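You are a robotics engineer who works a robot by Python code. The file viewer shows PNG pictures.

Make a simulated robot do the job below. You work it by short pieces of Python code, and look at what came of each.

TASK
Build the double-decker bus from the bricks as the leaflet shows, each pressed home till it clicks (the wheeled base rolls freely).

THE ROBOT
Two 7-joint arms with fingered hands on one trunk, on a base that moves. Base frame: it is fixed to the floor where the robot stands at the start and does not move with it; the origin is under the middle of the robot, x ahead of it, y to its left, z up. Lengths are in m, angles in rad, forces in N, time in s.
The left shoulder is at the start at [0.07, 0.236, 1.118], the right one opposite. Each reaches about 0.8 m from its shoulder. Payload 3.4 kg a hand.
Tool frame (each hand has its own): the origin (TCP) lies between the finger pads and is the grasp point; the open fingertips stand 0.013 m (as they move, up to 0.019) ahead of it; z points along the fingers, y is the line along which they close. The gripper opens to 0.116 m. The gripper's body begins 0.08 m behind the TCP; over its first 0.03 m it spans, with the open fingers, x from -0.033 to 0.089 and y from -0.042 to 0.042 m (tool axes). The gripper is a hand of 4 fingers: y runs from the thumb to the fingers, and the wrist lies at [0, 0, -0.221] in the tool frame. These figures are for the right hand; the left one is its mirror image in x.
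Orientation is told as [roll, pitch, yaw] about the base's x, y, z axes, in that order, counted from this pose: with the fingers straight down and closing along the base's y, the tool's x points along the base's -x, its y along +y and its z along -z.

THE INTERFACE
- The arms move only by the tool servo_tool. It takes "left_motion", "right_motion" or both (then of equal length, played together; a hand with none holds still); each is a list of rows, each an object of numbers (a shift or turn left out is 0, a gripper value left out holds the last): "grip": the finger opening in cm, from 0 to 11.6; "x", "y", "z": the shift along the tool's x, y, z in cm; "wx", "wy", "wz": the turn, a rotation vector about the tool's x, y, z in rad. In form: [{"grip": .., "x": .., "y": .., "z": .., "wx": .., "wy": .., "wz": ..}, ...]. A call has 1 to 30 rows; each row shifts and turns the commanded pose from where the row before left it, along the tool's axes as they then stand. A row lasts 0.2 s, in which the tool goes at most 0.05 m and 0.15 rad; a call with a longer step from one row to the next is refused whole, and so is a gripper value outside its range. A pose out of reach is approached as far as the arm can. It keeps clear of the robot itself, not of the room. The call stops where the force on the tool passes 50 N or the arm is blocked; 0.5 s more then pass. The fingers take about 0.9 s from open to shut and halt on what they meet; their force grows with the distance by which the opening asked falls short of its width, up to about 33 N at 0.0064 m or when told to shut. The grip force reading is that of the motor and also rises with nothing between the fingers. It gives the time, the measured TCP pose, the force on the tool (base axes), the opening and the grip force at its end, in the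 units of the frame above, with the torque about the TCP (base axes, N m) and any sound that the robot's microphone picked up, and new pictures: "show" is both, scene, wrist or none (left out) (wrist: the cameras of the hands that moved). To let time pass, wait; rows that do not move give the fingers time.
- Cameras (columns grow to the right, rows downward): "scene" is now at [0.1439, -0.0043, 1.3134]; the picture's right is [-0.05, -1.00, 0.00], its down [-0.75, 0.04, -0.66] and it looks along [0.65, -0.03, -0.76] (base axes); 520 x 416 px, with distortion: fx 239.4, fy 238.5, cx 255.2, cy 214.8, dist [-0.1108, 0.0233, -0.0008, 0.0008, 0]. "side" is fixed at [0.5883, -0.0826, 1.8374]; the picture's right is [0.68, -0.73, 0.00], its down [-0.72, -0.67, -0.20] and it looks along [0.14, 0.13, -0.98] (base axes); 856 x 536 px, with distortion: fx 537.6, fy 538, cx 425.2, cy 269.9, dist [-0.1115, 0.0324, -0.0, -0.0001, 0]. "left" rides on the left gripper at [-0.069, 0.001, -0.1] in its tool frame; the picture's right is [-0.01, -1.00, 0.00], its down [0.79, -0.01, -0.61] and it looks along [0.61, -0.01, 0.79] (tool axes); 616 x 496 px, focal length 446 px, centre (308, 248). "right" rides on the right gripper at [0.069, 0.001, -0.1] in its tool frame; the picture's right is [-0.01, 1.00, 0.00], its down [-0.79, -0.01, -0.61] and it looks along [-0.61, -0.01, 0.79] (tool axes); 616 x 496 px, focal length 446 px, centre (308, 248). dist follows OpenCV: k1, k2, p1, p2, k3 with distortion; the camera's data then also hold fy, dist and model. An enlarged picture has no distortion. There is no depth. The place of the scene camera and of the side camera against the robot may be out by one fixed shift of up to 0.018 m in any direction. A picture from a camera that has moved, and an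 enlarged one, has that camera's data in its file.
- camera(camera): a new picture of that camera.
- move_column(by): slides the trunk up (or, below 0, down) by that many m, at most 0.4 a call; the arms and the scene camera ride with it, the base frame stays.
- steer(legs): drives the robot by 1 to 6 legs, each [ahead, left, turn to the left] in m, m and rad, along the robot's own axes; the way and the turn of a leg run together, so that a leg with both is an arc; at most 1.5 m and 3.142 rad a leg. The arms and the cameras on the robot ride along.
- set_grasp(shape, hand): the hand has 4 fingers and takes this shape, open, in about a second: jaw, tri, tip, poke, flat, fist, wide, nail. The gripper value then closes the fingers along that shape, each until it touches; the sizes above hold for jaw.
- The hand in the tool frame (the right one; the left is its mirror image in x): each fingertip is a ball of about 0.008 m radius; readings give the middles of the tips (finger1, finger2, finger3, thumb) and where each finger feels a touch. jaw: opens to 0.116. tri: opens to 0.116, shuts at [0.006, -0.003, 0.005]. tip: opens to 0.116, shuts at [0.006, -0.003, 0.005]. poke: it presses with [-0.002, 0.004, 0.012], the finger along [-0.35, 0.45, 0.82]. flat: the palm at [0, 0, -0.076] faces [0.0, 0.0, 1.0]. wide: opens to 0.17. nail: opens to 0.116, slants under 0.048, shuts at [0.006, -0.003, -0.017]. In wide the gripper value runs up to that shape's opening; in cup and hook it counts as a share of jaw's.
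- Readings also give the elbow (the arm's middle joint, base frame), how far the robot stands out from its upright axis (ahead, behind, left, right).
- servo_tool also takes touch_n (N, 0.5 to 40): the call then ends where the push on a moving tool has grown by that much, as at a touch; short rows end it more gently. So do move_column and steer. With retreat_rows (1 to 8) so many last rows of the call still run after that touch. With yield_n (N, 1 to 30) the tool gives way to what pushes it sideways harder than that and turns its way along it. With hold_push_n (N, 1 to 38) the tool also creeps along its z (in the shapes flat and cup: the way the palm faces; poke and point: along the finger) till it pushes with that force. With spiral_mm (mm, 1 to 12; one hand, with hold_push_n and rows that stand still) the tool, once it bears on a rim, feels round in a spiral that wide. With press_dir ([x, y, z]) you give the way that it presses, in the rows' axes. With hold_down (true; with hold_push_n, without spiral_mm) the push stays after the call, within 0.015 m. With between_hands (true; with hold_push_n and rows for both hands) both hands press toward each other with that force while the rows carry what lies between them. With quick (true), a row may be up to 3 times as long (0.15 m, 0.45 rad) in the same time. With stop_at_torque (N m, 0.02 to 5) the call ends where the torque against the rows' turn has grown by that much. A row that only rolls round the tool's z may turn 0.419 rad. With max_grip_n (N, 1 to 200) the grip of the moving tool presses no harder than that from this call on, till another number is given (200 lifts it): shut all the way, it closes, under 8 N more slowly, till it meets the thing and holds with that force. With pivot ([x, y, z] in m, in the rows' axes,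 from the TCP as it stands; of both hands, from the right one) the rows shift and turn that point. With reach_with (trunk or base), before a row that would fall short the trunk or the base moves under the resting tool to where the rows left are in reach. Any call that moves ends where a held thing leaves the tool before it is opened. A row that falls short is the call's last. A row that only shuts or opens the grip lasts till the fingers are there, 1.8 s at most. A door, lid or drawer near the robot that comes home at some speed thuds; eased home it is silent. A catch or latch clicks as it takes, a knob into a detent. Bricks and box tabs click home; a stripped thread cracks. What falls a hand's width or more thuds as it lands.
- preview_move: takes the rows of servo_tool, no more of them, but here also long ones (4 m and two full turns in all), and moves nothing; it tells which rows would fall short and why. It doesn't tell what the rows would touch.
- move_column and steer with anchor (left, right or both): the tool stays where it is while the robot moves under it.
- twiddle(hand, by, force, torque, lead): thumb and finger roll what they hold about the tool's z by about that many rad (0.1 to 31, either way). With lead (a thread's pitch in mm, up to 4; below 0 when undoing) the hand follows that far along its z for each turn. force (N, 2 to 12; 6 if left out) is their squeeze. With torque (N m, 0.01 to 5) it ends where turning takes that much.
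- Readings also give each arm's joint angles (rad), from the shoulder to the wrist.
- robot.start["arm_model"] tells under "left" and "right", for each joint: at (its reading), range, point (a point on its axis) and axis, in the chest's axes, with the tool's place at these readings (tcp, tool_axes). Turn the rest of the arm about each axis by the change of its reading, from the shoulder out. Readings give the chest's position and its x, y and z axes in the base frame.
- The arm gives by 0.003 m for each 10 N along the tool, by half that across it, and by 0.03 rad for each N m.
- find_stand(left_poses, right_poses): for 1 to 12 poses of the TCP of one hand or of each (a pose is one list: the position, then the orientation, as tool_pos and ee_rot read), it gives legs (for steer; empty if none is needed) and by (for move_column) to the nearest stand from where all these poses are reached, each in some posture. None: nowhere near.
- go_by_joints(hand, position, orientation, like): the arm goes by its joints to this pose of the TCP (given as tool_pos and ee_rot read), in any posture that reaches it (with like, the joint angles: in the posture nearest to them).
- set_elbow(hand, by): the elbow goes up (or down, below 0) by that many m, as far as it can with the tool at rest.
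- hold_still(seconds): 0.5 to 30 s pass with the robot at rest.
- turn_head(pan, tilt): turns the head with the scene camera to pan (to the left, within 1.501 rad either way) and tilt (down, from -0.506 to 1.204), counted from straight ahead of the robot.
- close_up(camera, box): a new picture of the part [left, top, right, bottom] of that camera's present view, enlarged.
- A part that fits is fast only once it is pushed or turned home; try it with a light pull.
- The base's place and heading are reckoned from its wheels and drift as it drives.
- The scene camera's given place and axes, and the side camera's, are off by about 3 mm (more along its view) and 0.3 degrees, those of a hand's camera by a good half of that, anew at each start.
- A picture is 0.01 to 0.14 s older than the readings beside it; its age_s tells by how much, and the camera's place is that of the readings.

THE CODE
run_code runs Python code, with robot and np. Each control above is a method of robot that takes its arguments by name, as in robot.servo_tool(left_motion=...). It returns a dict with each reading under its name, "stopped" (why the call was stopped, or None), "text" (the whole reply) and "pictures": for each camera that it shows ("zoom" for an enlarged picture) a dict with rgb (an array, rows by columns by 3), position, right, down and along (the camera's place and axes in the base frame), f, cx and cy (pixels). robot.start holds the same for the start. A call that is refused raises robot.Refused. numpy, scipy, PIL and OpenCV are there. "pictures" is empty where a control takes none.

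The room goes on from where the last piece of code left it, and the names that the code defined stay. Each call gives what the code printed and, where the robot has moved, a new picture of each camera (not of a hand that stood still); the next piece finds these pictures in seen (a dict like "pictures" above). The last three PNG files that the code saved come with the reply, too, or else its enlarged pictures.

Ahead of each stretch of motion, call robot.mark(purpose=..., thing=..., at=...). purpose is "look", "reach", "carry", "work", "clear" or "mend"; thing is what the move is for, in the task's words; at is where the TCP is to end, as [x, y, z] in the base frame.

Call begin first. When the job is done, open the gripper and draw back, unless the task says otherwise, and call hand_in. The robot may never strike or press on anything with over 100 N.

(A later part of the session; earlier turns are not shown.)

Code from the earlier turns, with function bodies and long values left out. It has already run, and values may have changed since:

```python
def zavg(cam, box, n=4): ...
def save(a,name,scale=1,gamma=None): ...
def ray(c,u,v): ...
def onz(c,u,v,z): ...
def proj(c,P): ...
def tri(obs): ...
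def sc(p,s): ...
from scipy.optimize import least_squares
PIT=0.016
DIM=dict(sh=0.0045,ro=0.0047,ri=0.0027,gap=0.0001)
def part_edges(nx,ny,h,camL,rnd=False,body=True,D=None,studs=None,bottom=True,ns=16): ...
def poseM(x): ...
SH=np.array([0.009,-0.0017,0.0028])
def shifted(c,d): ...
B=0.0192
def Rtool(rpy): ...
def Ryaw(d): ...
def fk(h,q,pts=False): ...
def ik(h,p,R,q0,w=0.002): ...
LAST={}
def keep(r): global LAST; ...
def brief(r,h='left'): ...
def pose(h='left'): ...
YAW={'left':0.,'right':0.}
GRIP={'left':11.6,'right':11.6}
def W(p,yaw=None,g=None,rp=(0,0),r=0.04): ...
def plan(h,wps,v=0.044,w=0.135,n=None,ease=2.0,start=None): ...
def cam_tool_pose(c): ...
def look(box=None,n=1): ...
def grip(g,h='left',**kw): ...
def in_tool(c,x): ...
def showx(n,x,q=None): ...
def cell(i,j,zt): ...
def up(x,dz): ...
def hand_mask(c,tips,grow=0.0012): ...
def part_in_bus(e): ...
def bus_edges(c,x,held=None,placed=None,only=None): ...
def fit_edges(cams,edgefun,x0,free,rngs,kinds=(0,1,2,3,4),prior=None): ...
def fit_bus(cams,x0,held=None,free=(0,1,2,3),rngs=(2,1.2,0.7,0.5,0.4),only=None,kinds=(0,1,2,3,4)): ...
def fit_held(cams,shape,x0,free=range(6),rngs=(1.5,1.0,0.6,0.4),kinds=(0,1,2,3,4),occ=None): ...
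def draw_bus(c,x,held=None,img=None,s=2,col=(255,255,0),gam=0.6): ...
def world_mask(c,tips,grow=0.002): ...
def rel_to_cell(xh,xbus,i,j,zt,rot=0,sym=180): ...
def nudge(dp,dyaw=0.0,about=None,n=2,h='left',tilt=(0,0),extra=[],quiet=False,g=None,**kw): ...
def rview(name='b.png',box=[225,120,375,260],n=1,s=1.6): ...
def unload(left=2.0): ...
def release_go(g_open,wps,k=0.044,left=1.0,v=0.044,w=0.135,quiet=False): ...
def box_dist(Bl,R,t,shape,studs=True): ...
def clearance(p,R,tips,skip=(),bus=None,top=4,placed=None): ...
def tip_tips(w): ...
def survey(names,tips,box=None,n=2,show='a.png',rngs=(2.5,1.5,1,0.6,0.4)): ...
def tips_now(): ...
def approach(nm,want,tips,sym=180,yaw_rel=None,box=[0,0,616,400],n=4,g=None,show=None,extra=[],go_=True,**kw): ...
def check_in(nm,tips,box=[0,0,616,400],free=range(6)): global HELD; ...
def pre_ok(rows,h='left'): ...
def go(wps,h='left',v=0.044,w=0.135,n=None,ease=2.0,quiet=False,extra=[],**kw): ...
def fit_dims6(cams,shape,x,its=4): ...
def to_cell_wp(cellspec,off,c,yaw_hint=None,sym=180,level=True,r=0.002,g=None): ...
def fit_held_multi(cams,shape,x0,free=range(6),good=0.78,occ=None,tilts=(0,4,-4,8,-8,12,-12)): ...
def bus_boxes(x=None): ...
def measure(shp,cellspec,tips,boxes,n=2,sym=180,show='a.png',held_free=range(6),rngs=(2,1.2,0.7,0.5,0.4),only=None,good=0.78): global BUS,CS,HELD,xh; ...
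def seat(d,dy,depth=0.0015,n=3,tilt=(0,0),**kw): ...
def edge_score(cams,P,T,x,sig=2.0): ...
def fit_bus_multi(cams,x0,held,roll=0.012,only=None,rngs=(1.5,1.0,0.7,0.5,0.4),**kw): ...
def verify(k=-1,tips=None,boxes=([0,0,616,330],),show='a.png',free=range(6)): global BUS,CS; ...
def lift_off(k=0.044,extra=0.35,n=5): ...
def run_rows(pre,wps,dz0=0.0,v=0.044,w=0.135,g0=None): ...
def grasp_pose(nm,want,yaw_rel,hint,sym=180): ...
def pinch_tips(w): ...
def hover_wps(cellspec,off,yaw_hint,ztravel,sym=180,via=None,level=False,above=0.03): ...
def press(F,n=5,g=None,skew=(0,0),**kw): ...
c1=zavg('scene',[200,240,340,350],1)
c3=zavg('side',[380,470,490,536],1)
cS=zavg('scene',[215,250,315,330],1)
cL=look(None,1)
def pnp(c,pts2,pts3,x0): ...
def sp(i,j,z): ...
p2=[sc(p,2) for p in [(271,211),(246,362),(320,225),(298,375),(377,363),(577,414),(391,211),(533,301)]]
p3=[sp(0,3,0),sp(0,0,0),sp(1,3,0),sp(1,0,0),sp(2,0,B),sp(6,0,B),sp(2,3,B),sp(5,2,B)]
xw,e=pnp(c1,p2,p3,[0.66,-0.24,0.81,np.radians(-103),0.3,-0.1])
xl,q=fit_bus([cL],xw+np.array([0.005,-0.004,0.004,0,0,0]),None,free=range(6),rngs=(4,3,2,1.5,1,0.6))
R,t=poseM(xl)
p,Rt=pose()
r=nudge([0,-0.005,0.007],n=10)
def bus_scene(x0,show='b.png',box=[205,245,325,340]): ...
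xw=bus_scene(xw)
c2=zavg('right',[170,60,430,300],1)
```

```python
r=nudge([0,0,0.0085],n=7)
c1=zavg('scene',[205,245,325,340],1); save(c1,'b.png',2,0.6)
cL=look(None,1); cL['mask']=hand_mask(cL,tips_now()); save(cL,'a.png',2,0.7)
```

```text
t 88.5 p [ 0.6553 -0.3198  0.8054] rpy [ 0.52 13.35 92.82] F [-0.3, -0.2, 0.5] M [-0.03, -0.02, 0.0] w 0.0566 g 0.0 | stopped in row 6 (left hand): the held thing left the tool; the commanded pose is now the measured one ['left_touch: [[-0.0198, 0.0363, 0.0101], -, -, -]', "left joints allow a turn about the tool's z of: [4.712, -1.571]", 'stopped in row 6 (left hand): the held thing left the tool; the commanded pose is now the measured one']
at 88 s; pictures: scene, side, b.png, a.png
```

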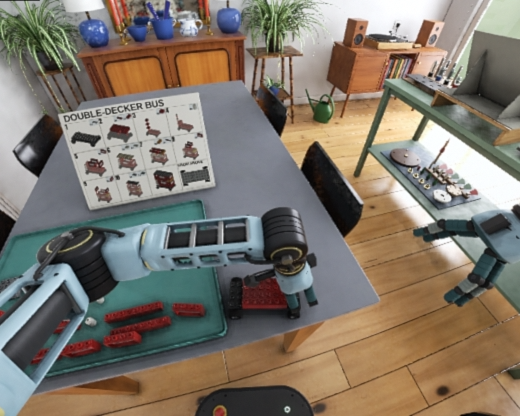

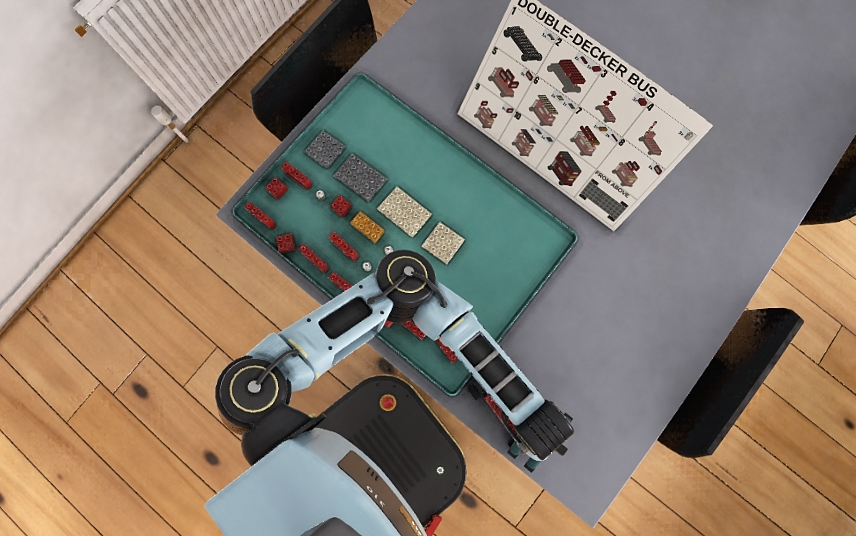

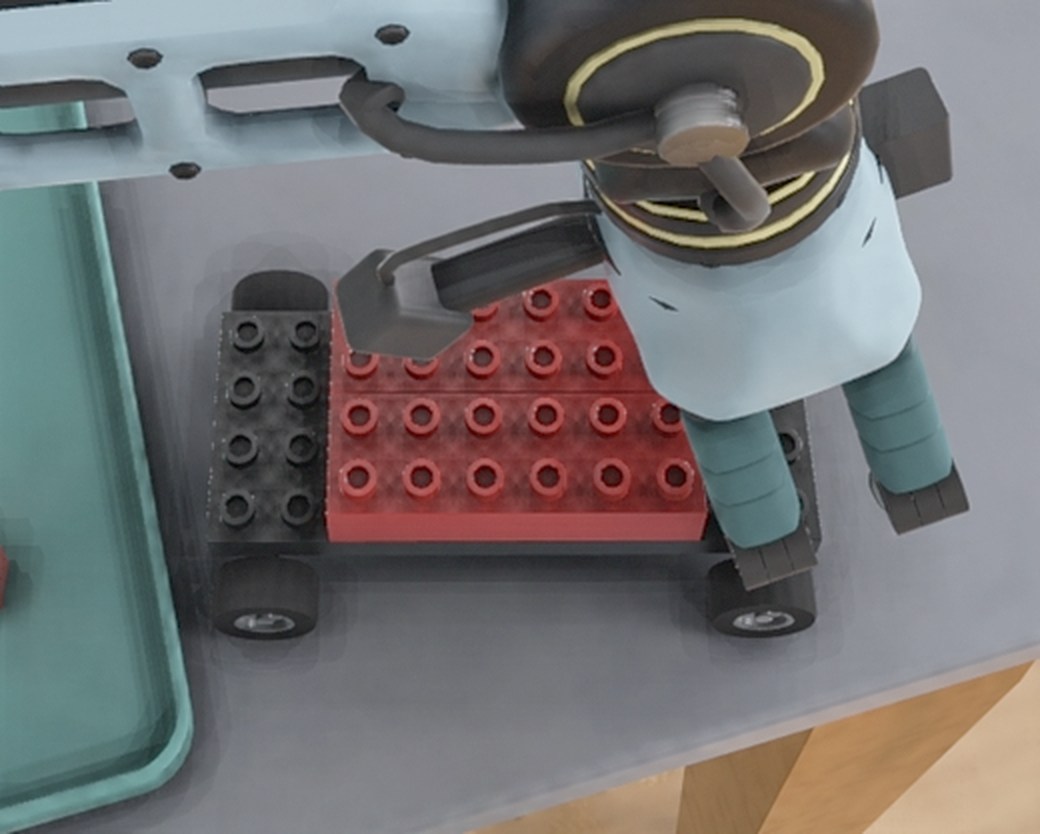

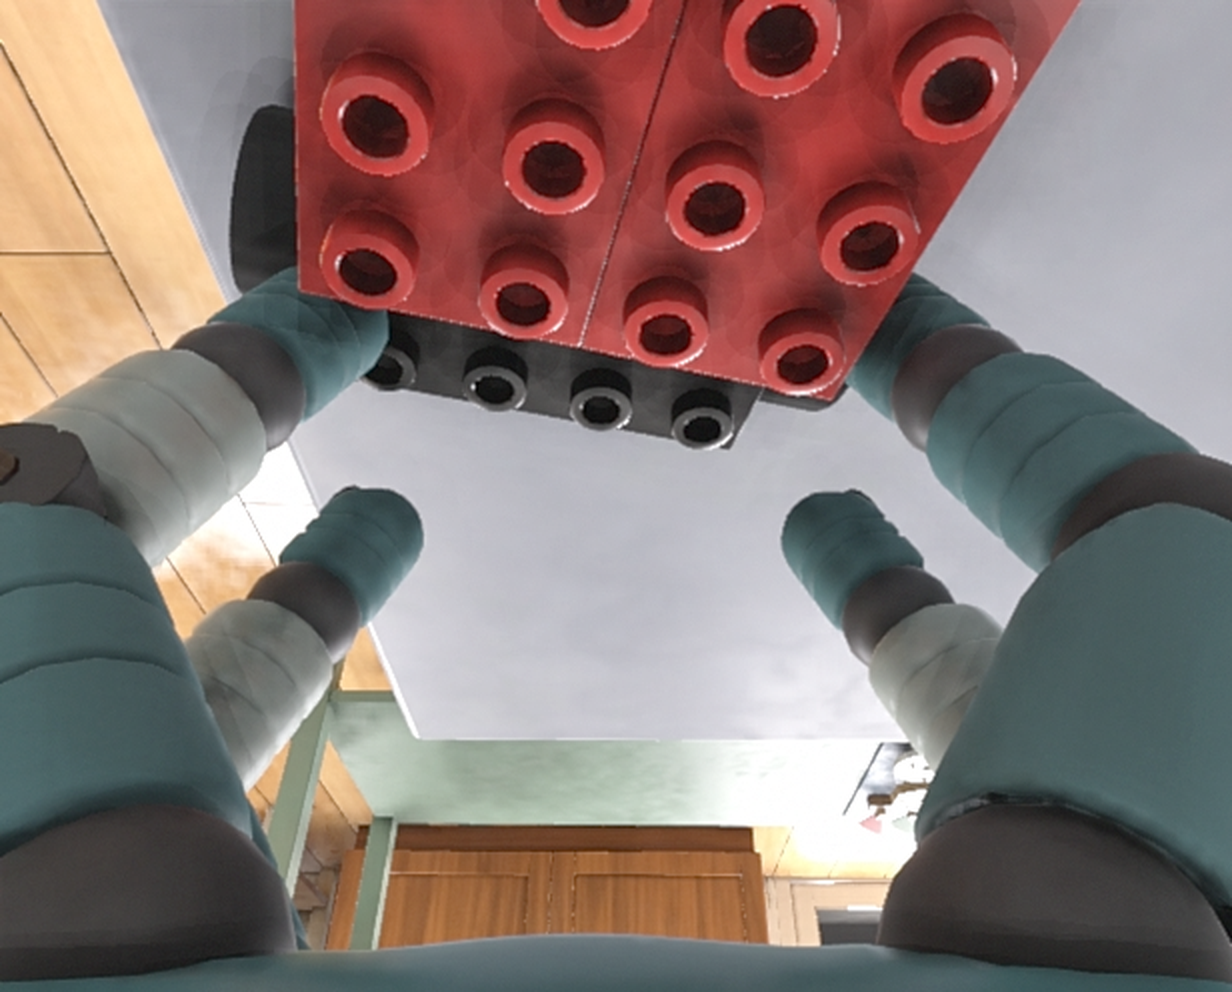

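```python
p2=[sc(p,2) for p in [(367,272),(522,303),(665,334),(799,364),(375,125),(954,88),(602,408)]]
p3=[sp(7,0,B),sp(7,1,B),sp(7,2,B),sp(7,3,B),sp(6,0,B),sp(5,3,B),sp(9,2,0)]
x_,e=pnp(cL,p2,p3,[0.66,-0.245,0.788,np.radians(-101),0,0]);showx('pnp',x_,e); x_[4:]=0; x_[2]=0.788
BUS,q=fit_bus_multi([cL],x_,None);showx('left',BUS,q)
c1['mask']=world_mask(c1,tips_now(),0.004)
xs1,q=fit_bus([c1],BUS+np.array([-0.006,0.004,-0.003,0,0,0]),None,rngs=(3,2,1.5,1));showx('scene',xs1,q)
SCN=(BUS-xs1)[:3]; print('scene shift',SCN)
R,t=poseM(xs1)
for uv in [(266,622),(765,620)]:
    o,dd=ray(c1,*sc(uv,2)); ol,dl=R.T@(o-t),R.T@dd; print('hub',(ol+dl*(-0.049-ol[1])/dl[1]).round(4))
p,Rt=pose(); R,t=poseM(BUS); print([((R.T@(p+Rt@np.array(k)-t))*1000).round(1) for k in tips_now()])
print(clearance(p,Rt,tips_now()),clearance(p+[0,0,0.005],Rt,pinch_tips(0.075)))
save(draw_bus(c1,xs1),'b.png')
```

```text
pnp [ 661.22 -251.47  787.03] yaw -101.10 tilt -0.36 -0.15 1.5683765884503487
left [ 661.32 -251.2   787.69] yaw -101.26 tilt 0.00 0.00 {'n': 485, 'inl': 0.87, 'med': 0.1, 'sd': [0.06, 0.09, 0.12, 0.09]}
scene [ 653.88 -245.6   788.19] yaw -101.22 tilt 0.00 0.00 {'n': 1228, 'inl': 0.6, 'med': 0.14, 'sd': [0.09, 0.03, 0.22, 0.02]}
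scene shift [ 0.00743719 -0.005601   -0.00050003]
hub [-0.0638 -0.049  -0.0085]
hub [ 0.0638 -0.049  -0.0085]
[array([ 59.5, -32. ,   9.7]), array([ 96.1, -23.1,  18.6]), array([78.2, 46.2, 17.4]), array([43.1, 38.7,  8. ])]
[(-1.3, 'bus1', 3), (-1.1, 'bus0', 0), (3.1, 'bus2', 0), (175.9, 'wG', 3)] [(7.4, 'bus1', 3), (8.5, 'bus0', 0), (9.1, 'bus2', 0), (177.7, 'wG', 3)]
at 88 s; pictures: b.png
```

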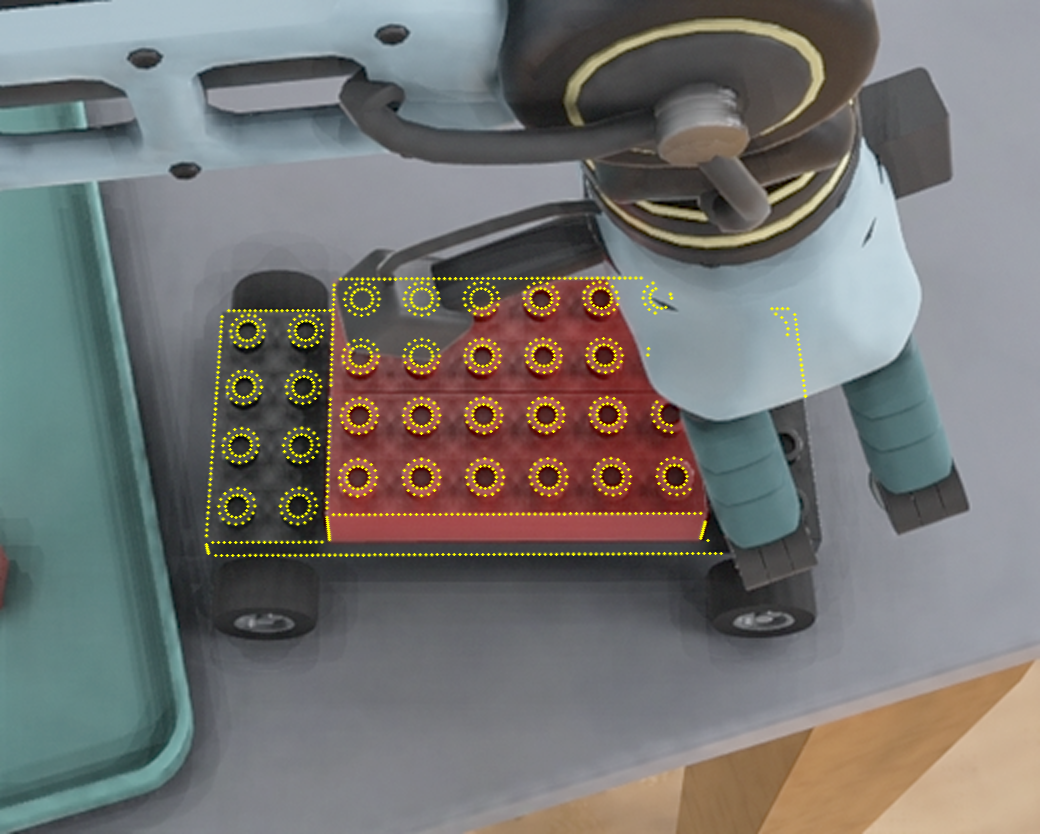

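```python
ywb=np.degrees(BUS[3])+180; pg=cell(4.5,1.5,B)[:3]+[0,0,-0.002]
robot.mark(purpose='mend',thing='wheeled base',at=[float(v) for v in pg])
p0,_=pose()
r=go([W(p0+[0,0,0.004],g=6.6,rp=None,r=0.002),W(p0+[0,0,0.016],g=8.0,rp=None,r=0.004),W(p0+[0,0.01,0.028],rp=(0,8),r=0.01),W(pg+[0,0,0.026],ywb)],v=0.012)
c=look(None,1); c['mask']=hand_mask(c,tips_now()); BUS,q=fit_bus_multi([c],BUS,None);showx('left',BUS,q)
print(in_tool(c,cell(4.5,1.5,B))[0]*1000); save(draw_bus(c,BUS,s=1.6),'a.png')
```

```text
t 90.9 p [ 0.6607 -0.2511  0.8315] rpy [-0.29  0.29 78.9 ] F [0.4, -0.1, 0.2] M [-0.06, 0.02, 0.01] w 0.0783 g 0.0 | None ["left joints allow a turn about the tool's z of: [4.538, -1.571]"]
   err mm [-0.62  0.1   0.61] rows 10
left [ 660.99 -249.16  787.46] yaw -101.18 tilt 0.00 0.00 {'n': 1130, 'inl': 0.7, 'med': 0.128, 'sd': [0.03, 0.04, 0.08, 0.05]}
[-1.30964388  1.14427042 23.78118695]
at 91 s; pictures: scene, left, side, a.png
```

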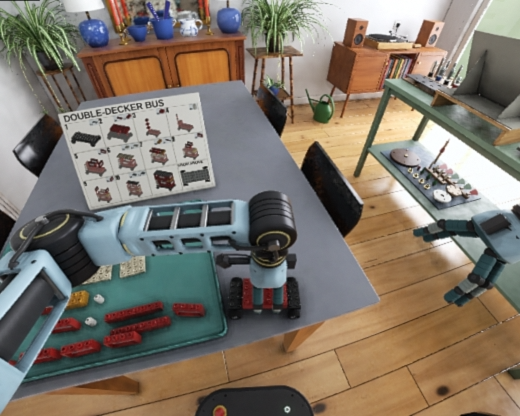

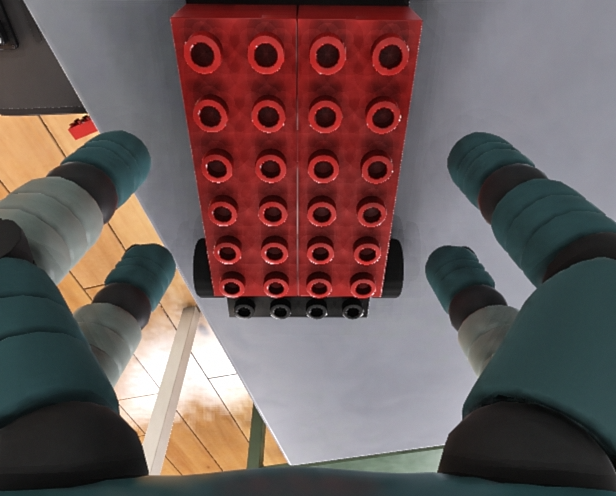

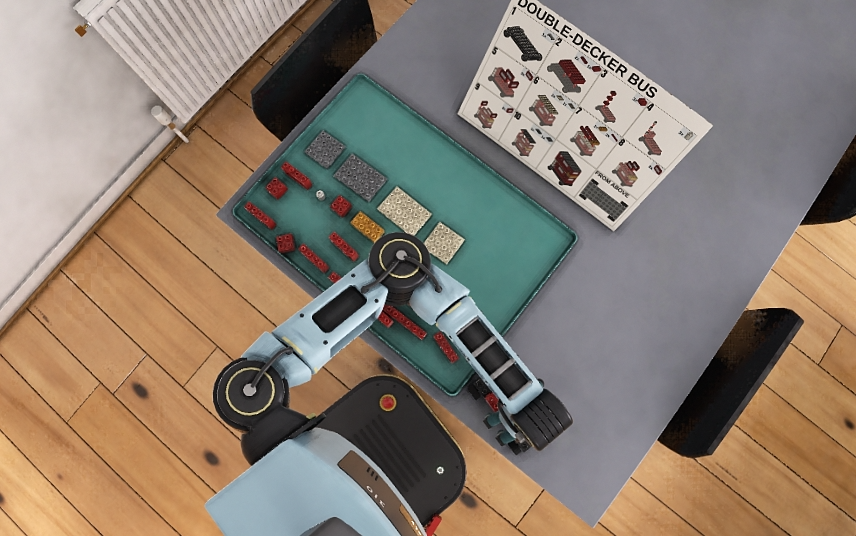

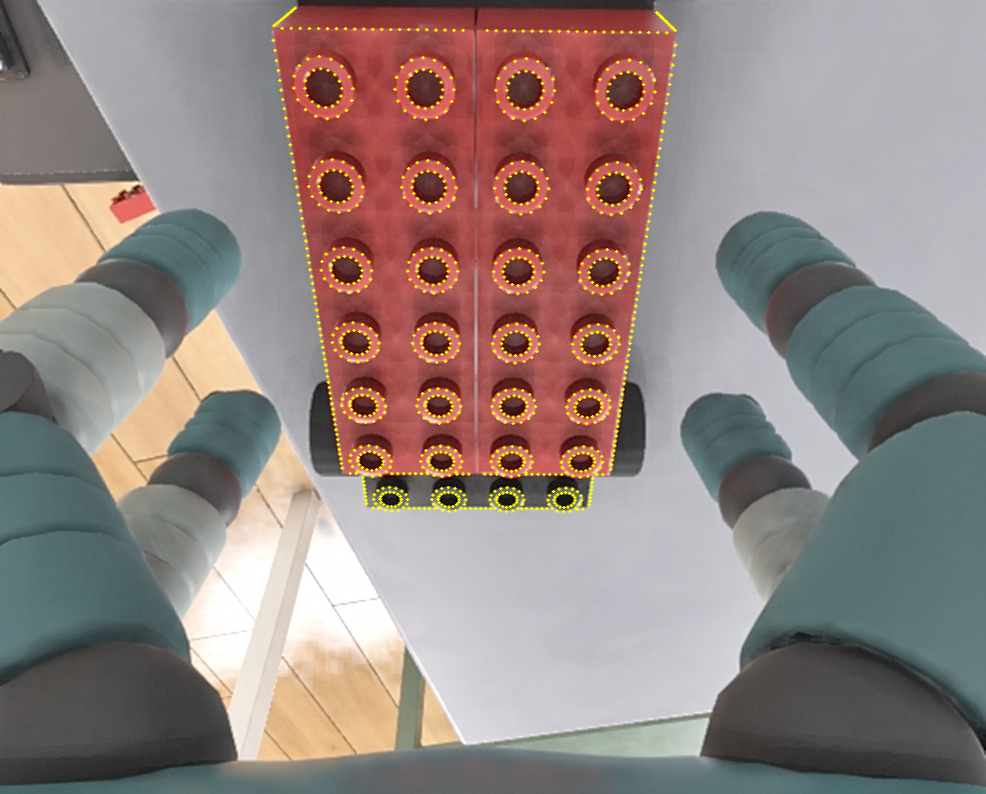

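```python
cF=look([30,85,135,170],2); save(cF,'b.png',1.6,0.8)
cG=zavg('side',[380,470,490,536],2)
pc,Rc=cam_tool_pose(c); rel=in_tool(c,cell(4.5,1.5,B))[0]
r=nudge(Rc@(rel-np.array([0,0.0005,-0.003])),n=3)
r=grip(5.0,max_grip_n=10)
```

```text
t 92.1 p [ 0.6593 -0.2498  0.8037] rpy [-0.23  0.17 78.95] F [1.0, -0.8, 0.1] M [-0.02, 0.0, -0.01] w 0.0783 g 0.0 | None ["left joints allow a turn about the tool's z of: [4.538, -1.745]"]
t 92.9 p [ 0.6599 -0.2494  0.8055] rpy [-0.23  0.17 78.95] F [0.6, -0.6, 0.5] M [0.02, 0.02, 0.03] w 0.0587 g 9.4 | None ['left_mean force: [-0.01, -0.11, 0.01]', 'left_touch: [[-0.0187, 0.0314, 0.0045], [0.0191, 0.0317, 0.0054], [0.0192, -0.0305, 0.0047], [-0.0194, -0.032, 0.0047]]', "left joints allow a turn about the tool's z of: [4.538, -1.745]"]
   tips [[-0.0194, 0.0374, 0.0041], [0.0189, 0.0382, 0.0055], [0.0188, -0.0374, 0.0054], [-0.0191, -0.0365, 0.0053]]
at 93 s; pictures: scene, left, side, b.png
```

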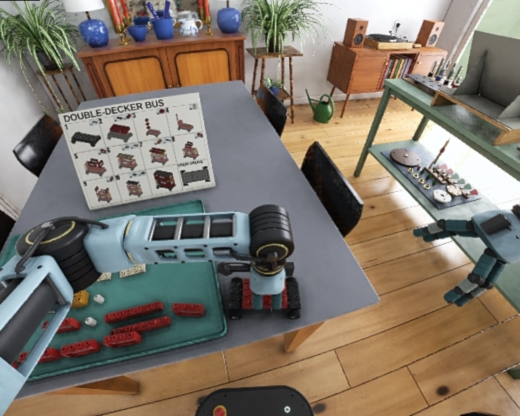

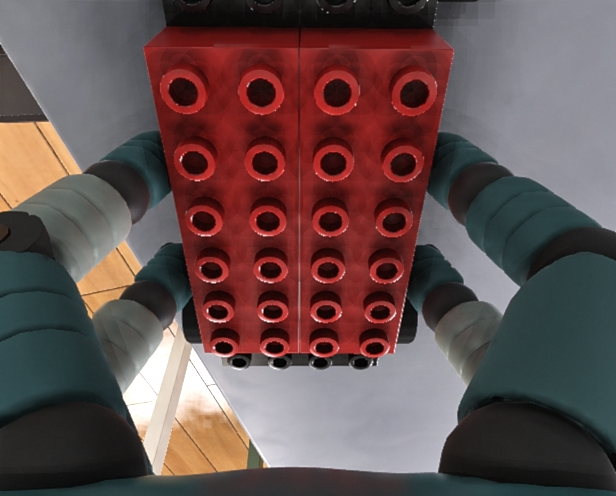

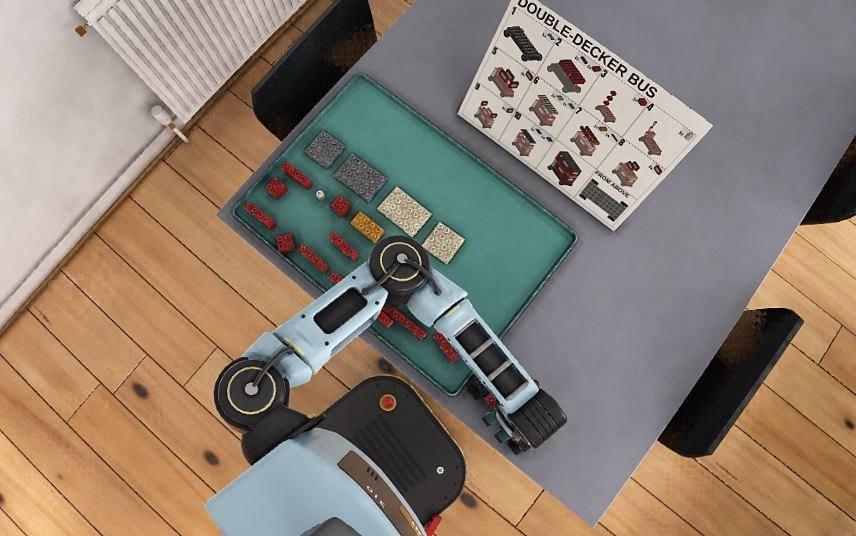

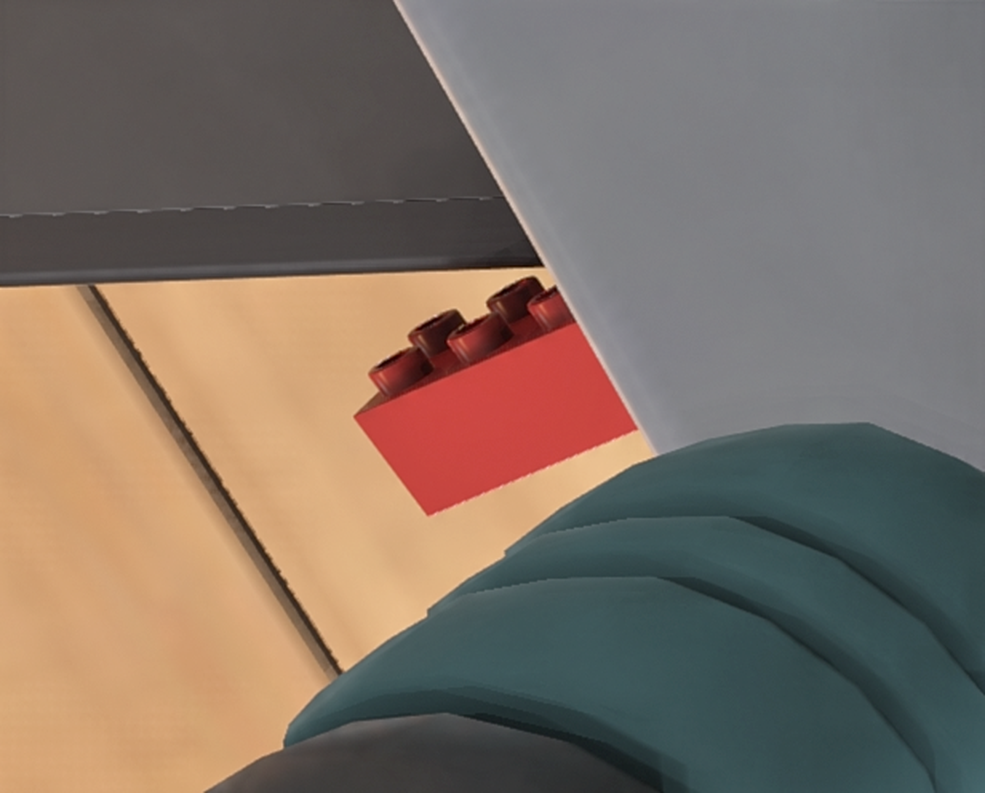

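```python
p0,_=pose(); pt=np.array([0.677,-0.254,p0[2]])
r=go([W(p0+[0,0,0.005],r=0.003),W(pt+[0,0,0.005],95,r=0.003),W(pt-[0,0,0.0005],95)],v=0.006,w=0.06)
BUS[:2]=pt[:2]; BUS[3]=np.radians(-85)
c=look(None,1); c['mask']=hand_mask(c,tips_now()); BUS,q=fit_bus_multi([c],BUS,None);showx('left',BUS,q)
d=verify(2); d=verify(1)
# the fallen 2x4
def fit_free(cams,shape,R0_,t0,rngs=(3,2,1.2,0.8),free=range(6),kinds=(0,1,2,3,4)):
    # part in any orientation: pose = poseM(x) applied on a fixed pre-rotation
    def ef(c,x):
        R,t=poseM(x); R=R@R0_; camL=R.T@(c['position']-t)
        P,T,K=part_edges(shape[0],shape[1],shape[2],camL); 
        if camL[2]<DIM['sh']+0.002: m=K>=2; P,T,K=P[m],T[m],K[m]
        return P@R0_.T,T@R0_.T,K
    return fit_edges(cams,ef,t0,free,rngs,kinds)
SD=np.array([0.0019,-0.0036,0.0003])
print(tri([(cF,*sc((400,362),1.6)),(shifted(cG,SD),*sc((452,636),1.3))]))
print(tri([(cF,*sc((477,330),1.6)),(shifted(cG,SD),*sc((481,588),1.3))]))
for z in (0.22,0.24,0.26):
    print(z,[onz(cF,*sc(u,1.6),z).round(4) for u in [(355,414),(428,516)]],[onz(shifted(cG,SD),*sc(u,1.3),z).round(4) for u in [(562,483),(620,520)]])
```

```text
t 94.8 p [ 0.676  -0.2545  0.8044] rpy [ 0.11  0.   94.94] F [0.2, 0.0, -0.3] M [-0.02, -0.07, -0.04] w 0.0585 g 10.2 | None ['left_touch: [[-0.0189, 0.0321, 0.0045], [0.019, 0.0321, 0.0048], [0.0192, -0.0305, 0.0056], [-0.0188, -0.0326, 0.0046]]', "left joints allow a turn about the tool's z of: [4.712, -1.571]"]
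   err mm [-1.  -0.5 -0.6] rows 8
left [ 676.82 -254.39  787.92] yaw -85.27 tilt 0.00 0.00 {'n': 1031, 'inl': 0.69, 'med': 0.124, 'sd': [0.03, 0.04, 0.07, 0.05]}
bus [ 676.75 -254.33  787.99] yaw -85.30 tilt -0.04 -0.15 {'n': 599, 'inl': 0.82, 'med': 0.079, 'sd': [0.07, 0.07, 0.11, 0.05, 0.08, 0.18]}
part [ 661.05 -255.76  807.1 ] yaw -85.36 tilt -0.28 0.37 {'n': 611, 'inl': 0.95, 'med': 0.065, 'sd': [0.04, 0.08, 0.12, 0.07, 0.13, 0.28]}
off [ 0.15  0.29 -0.04] -0.07
bus [ 676.88 -254.39  787.94] yaw -85.36 tilt -0.13 0.43 {'n': 601, 'inl': 0.78, 'med': 0.087, 'sd': [0.07, 0.1, 0.13, 0.06, 0.1, 0.17]}
part [ 692.67 -253.07  807.15] yaw -85.30 tilt -0.13 -0.20 {'n': 613, 'inl': 0.91, 'med': 0.063, 'sd': [0.04, 0.09, 0.13, 0.06, 0.13, 0.28]}
off [-0.01 -0.3   0.13] 0.06
(array([ 0.27778875, -0.37519823,  0.27321931]), [0.0009, 0.0009])
(array([ 0.29190234, -0.37296354,  0.27173005]), [0.0009, 0.0009])
0.22 [array([ 0.233 , -0.3994,  0.22  ]), array([ 0.2362, -0.4197,  0.22  ])] [array([ 0.318 , -0.3795,  0.22  ]), array([ 0.322 , -0.3983,  0.22  ])]
0.24 [array([ 0.2455, -0.3932,  0.24  ]), array([ 0.2486, -0.413 ,  0.24  ])] [array([ 0.3213, -0.3759,  0.24  ]), array([ 0.3253, -0.3944,  0.24  ])]
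0.26 [array([ 0.258 , -0.3871,  0.26  ]), array([ 0.261 , -0.4062,  0.26  ])] [array([ 0.3247, -0.3723,  0.26  ]), array([ 0.3286, -0.3906,  0.26  ])]
at 95 s; pictures: scene, left, side, a.png
```

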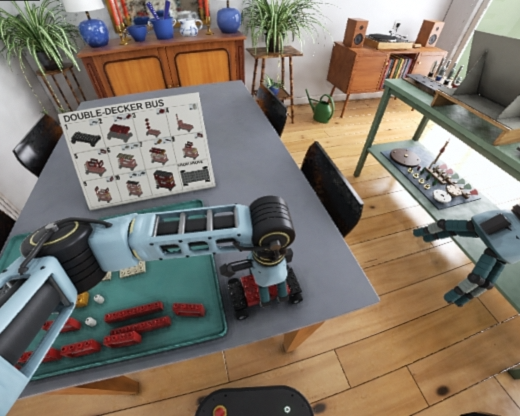

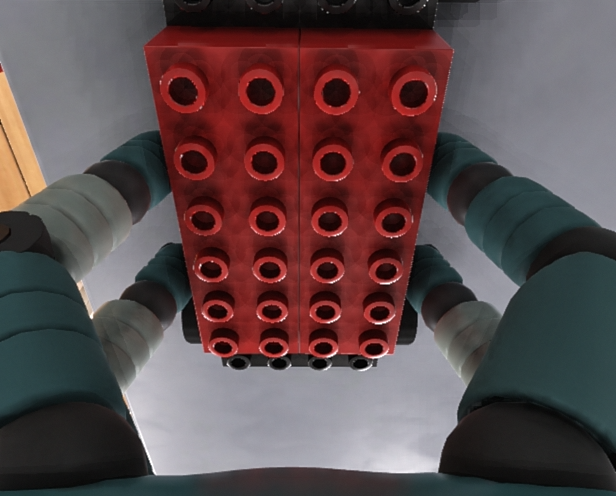

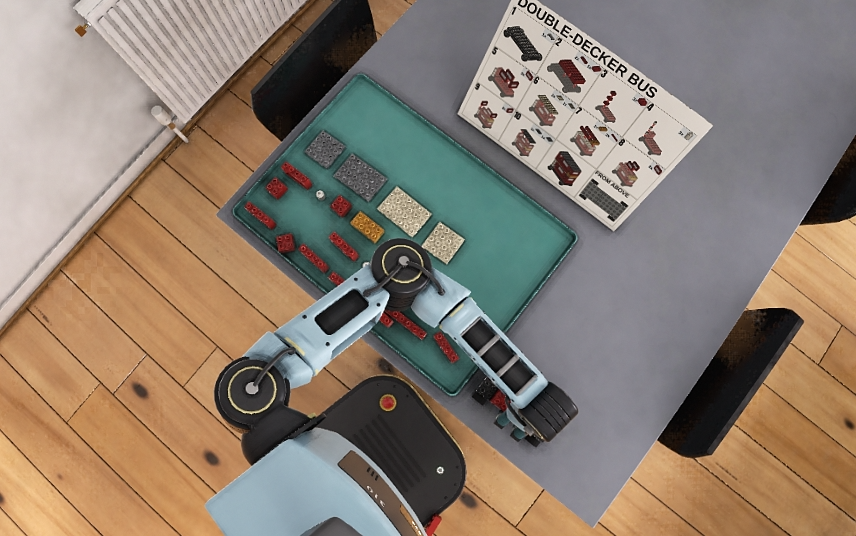

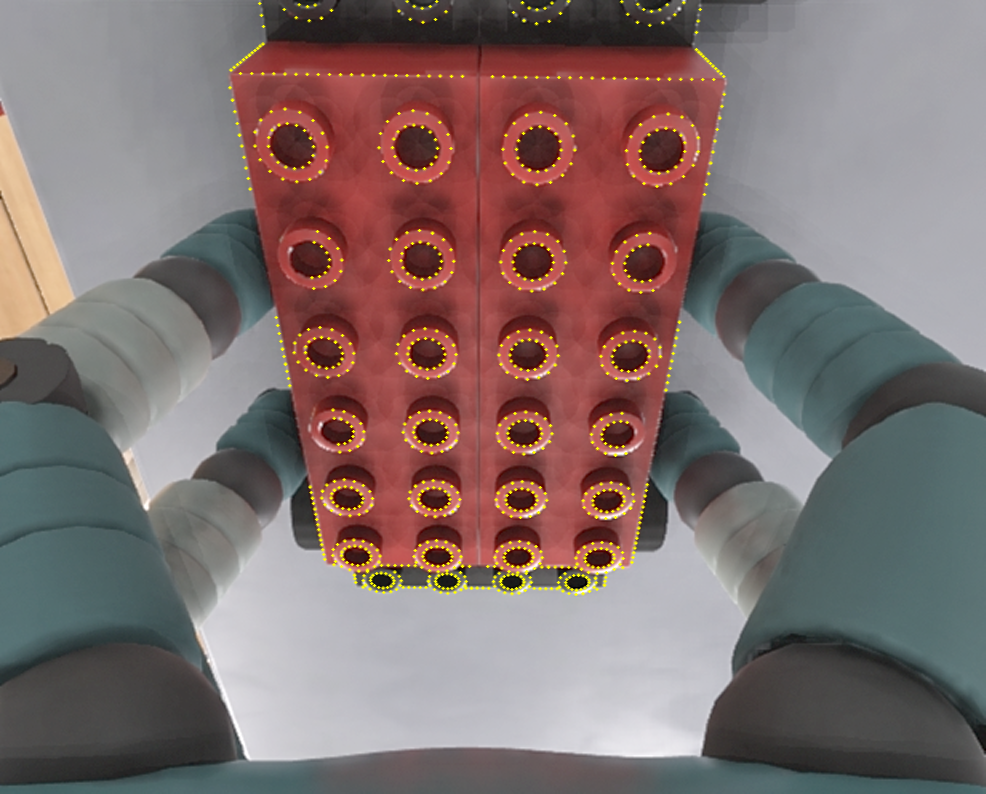

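```python
g1=zavg('scene',[330,40,520,416],1); save(g1,'a.png',2)
S0=robot.start['pictures']['scene']; S1=seen['scene']
print('leg foot',onz(S0,464,377,0).round(2),onz(S0,520,372,0).round(2))
print('green near corner',onz(S1,354,176,0).round(2),onz(S0,396,152,0).round(2))
for z in (0.2,0.75): print(z,[onz(S1,*uv,z).round(2) for uv in [(367,152),(440,222),(519,292),(385,83),(519,195)]])
print(LAST['right_joint angles'],LAST['right_elbow'],LAST['chest position'],LAST['right_tool_pos'])
print(onz(c,0,0,0) if False else '')
```

```text
leg foot [ 0.17 -1.03  0.  ] [ 0.17 -1.34  0.  ]
green near corner [ 1.83 -1.33  0.  ] [ 2.05 -1.5   0.  ]
0.2 [array([ 1.89, -1.42,  0.2 ]), array([ 1.1 , -1.51,  0.2 ]), array([ 0.59, -1.63,  0.2 ]), array([ 3.35, -2.54,  0.2 ]), array([ 1.19, -2.35,  0.2 ])]
0.75 [array([ 1.17, -0.81,  0.75]), array([ 0.78, -0.85,  0.75]), array([ 0.52, -0.91,  0.75]), array([ 1.91, -1.37,  0.75]), array([ 0.82, -1.28,  0.75])]
[1.545, 1.854, -1.459, 2.096, -1.009, 1.475, 0.295] [0.2532, -0.6605, 1.1218] [0.3095, -0.1587, 1.114] [0.5832, -0.5521, 0.9489]
at 95 s; pictures: a.png
```

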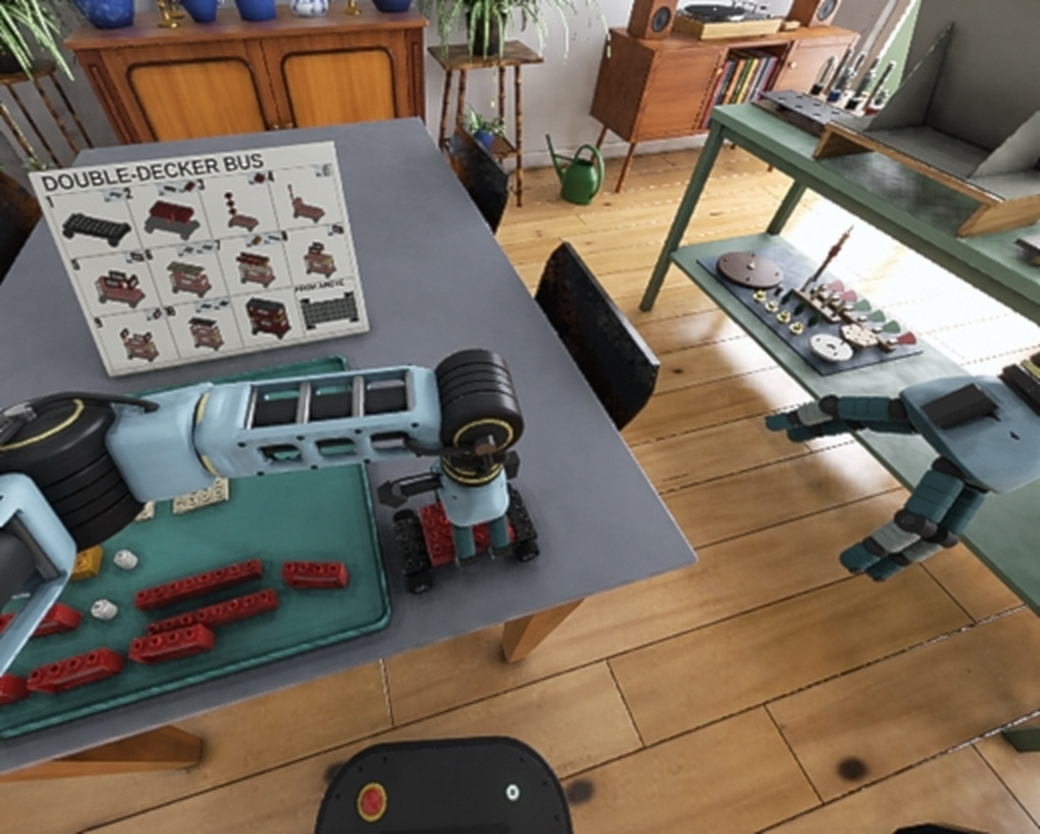

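```python
def go2(wl,wr,v=0.044,w=0.135,pre_l=[],dry=False,**kw):
    rl,Xl=plan('left',wl,v,w); rr,Xr=plan('right',wr,v,w); n=max(len(rl)+len(pre_l),len(rr))
    rl,Xl=plan('left',wl,v,w,n=n-len(pre_l)); rr,Xr=plan('right',wr,v,w,n=n); rl=pre_l+rl
    t=robot.preview_move(left_motion=rl,right_motion=rr)['text']
    if dry or not t.startswith('every row is in reach'): print(n,t); return None
    r=keep(robot.servo_tool(left_motion=rl,right_motion=rr,**kw))
    for h,X in (('left',Xl),('right',Xr)):
        YAW[h]=np.degrees(X[-1,5]);GRIP[h]=X[-1,6]; brief(r,h); print('   err mm',((np.array(r[h+'_tool_pos'])-X[-1,:3])*1000).round(2))
    return r
def Rrpy(e): return Rtool(np.radians(e))
eh=[0,30,95]; ph=cell(2.5,1.5,B)[:3]+[0,0,0.0085]-Rrpy(eh)@np.array([-0.019,0,0.005]); print(ph)
p0,_=pose()
wl=[W(p0+[0,0,0.03],g=7.6,r=0.01),W(ph+[0,0,0.04],95,g=1.6,rp=(0,30))]
wr=[W([0.50,-0.62,0.84],85,rp=(0,-12),r=0.1),W([0.39,-0.58,0.60],95,r=0.1),W([0.303,-0.415,0.46],102,g=8.0)]
GRIP['left']=7.6
go2(wl,wr,pre_l=[dict(grip=7.6)],dry=True)
```

```text
[ 0.67538972 -0.23640012  0.82944845]
17 right hand would fall short: row 14, 15, 16, 17 (row 14: joint 5 at its end (1 is at the shoulder); short by 0.008 m and 0.0 rad; another posture of the arm reaches the last pose; with reach_with the robot looks for a place from which the rows are in reach)
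left fingertips at the last pose, as now bent (base frame): [[0.639, -0.226, 0.855], [0.641, -0.259, 0.874], [0.716, -0.252, 0.874], [0.713, -0.219, 0.855]]
right fingertips at the last pose, as now bent (base frame): [[0.242, -0.448, 0.456], [0.234, -0.41, 0.456], [0.363, -0.383, 0.456], [0.371, -0.42, 0.456]]
at 95 s; pictures: scene, side
```

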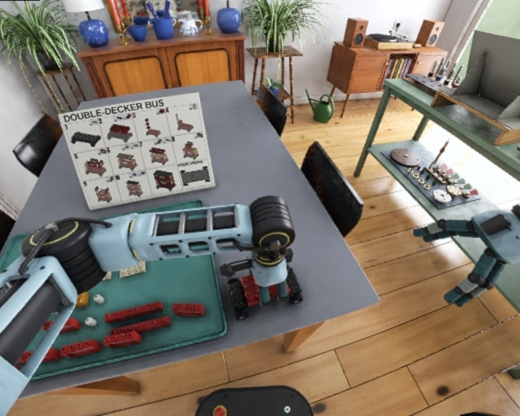

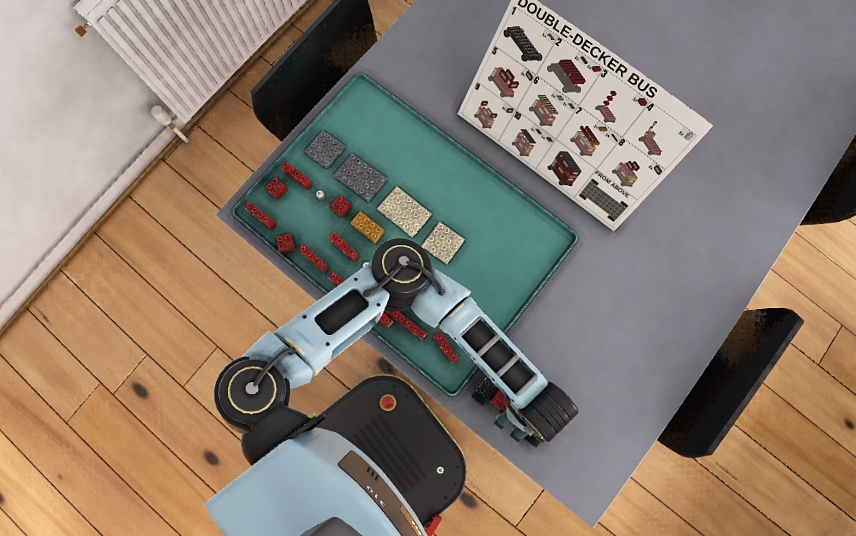

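```python
def prev(h,wps,v=0.048,w=0.145):
    rows,X=plan(h,wps,v,w); return len(rows),robot.preview_move(**{h+'_motion':rows[:30]})['text'].split('\n')[0][:230]
end=[W([0.303,-0.40,0.46],102,g=8.0,r=0.03),W([0.303,-0.40,0.375])]
print(prev('right',[W([0.52,-0.58,0.84],85,rp=(0,-12),r=0.1),W([0.47,-0.48,0.60],95,r=0.1)]+end))
print(prev('right',[W([0.52,-0.58,0.84],85,rp=(0,-12),r=0.1),W([0.45,-0.42,0.55],95,r=0.1)]+end))
print(prev('right',[W([0.50,-0.62,0.84],85,rp=(0,-12),r=0.1),W([0.40,-0.55,0.48],95,r=0.1),W([0.303,-0.42,0.42],102,r=0.02),W([0.303,-0.40,0.375])]))
print(prev('right',[W([0.50,-0.62,0.84],85,rp=(0,-12),r=0.1),W([0.40,-0.58,0.58],95,rp=(0,-20),r=0.1),W([0.303,-0.42,0.46],102,rp=(0,-20),r=0.02),W([0.303,-0.40,0.375],rp=(0,-20))]))
print(prev('right',[W([0.50,-0.62,0.84],40,rp=(0,-12),r=0.1),W([0.42,-0.55,0.60],-20,r=0.1),W([0.303,-0.40,0.46],-78,r=0.03),W([0.303,-0.40,0.375])]))
Rc_=np.array(LAST['chest axes']).T; pc_=np.array(LAST['chest position'])
def ikw(h,p,R,q0,dz=0): return ik(h,Rc_.T@(np.array(p)-pc_-[0,0,dz]),Rc_.T@R,np.array(q0))
for q0 in ([0,1.6,-1.5,1.0,-1.5,0.5,0],[-0.5,0.3,-0.5,1.0,0,0.5,0],[0,0.4,0,1,0,-0.5,0],[-0.4,0.2,0.0,1,2.5,0.5,0]):
    q,e=ikw('right',[0.303,-0.40,0.375],Ryaw(102),q0); o_=fk('right',q,True)[2]; print(q.round(2),round(e,4),(Rc_@o_[3]+pc_).round(2))
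```

```text
(17, 'right hand would fall short: row 12, 13, 14, 15 (row 12: joint 5 at its end (1 is at the shoulder); short by 0.043 m and 0.017 rad; another posture of the arm reaches the last pose; with reach_with the robot looks for a place from')
(17, 'right hand would fall short: row 12, 13, 14, 15 (row 12: joint 5 at its end (1 is at the shoulder); short by 0.03 m and 0.017 rad; another posture of the arm reaches the last pose; with reach_with the robot looks for a place from ')
(18, 'right hand would fall short: row 15, 16, 17 (row 15: joint 5 at its end (1 is at the shoulder); short by 0.04 m and 0.035 rad; another posture of the arm reaches the last pose; with reach_with the robot looks for a place from whic')
(18, 'every row is in reach')
(23, 'every row is in reach')
[ 0.23  0.53 -2.12  1.13 -0.13 -0.56 -1.35] 0.0002 [ 0.36 -0.52  0.87]
[-0.04  0.6  -1.63  1.13 -0.14 -0.53 -1.76] 0.0001 [ 0.31 -0.53  0.87]
[-0.55 -0.35  0.59  1.13  0.11 -0.48  2.01] 0.0001 [ 0.24 -0.31  0.88]
[-0.29  0.56 -1.23  1.1   2.81  0.49  1.21] 0.0125 [ 0.26 -0.51  0.88]
at 95 s; pictures: scene, side
```

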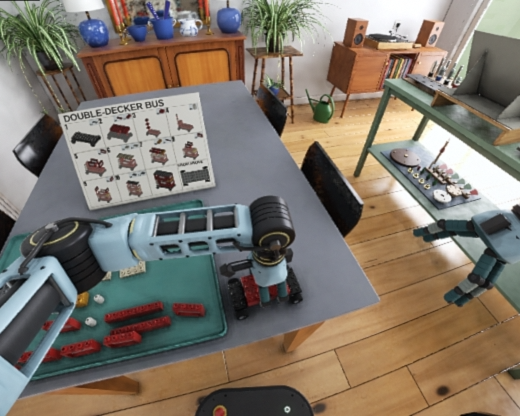

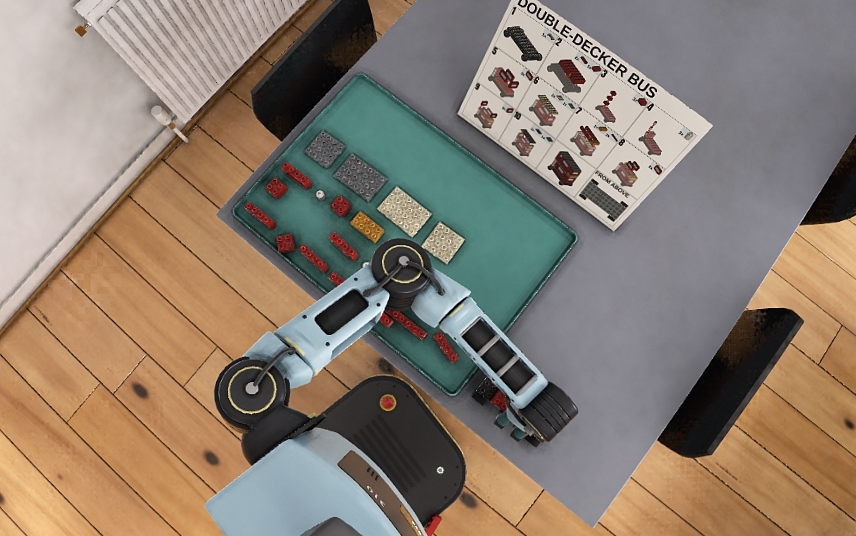

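```python
wr=[W([0.50,-0.62,0.84],40,rp=(0,-12),r=0.1),W([0.42,-0.55,0.62],-20,r=0.1),W([0.294,-0.367,0.47],-78,g=8.2)]
print(prev('right',wr+[W([0.294,-0.367,0.375])]))
robot.mark(purpose='mend',thing='fallen red 2x4 brick',at=[0.294,-0.367,0.27])
p0,_=pose()
wl=[W(p0+[0,0,0.035],g=7.6,r=0.01),W(ph+[0,0,0.04],95,g=1.6,rp=(0,30))]
r=go2(wl,wr,pre_l=[dict(grip=7.6)])
print(r['left_elbow'],r['right_elbow'],r['right_joint angles'],r['left_fingertips'])
```

```text
(24, 'right hand would fall short: row 15, 16, 17, 18, 19, 20, 21, 22, 23, 24 (row 15: joint 3, 7 at its end (1 is at the shoulder); short by 0.022 m and 0.087 rad; another posture of the arm reaches the last pose; with reach_with the r')
23 right hand would fall short: row 15, 16, 17, 18, 19, 20, 21, 22, 23 (row 15: joint 7 at its end (1 is at the shoulder); short by 0.004 m and 0.017 rad; another posture of the arm reaches the last pose; with reach_with the robot looks for a place from which the rows are in reach)
left fingertips at the last pose, as now bent (base frame): [[0.64, -0.226, 0.855], [0.641, -0.259, 0.874], [0.716, -0.252, 0.874], [0.713, -0.22, 0.855]]
right fingertips at the last pose, as now bent (base frame): [[0.354, -0.335, 0.466], [0.362, -0.372, 0.466], [0.233, -0.4, 0.466], [0.225, -0.362, 0.466]]
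Traceback (most recent call last):
  File "code73", line 8, in <module>
    print(r['left_elbow'],r['right_elbow'],r['right_joint angles'],r['left_fingertips'])
          ~^^^^^^^^^^^^^^
TypeError: 'NoneType' object is not subscriptable
at 95 s; pictures: scene, side
```

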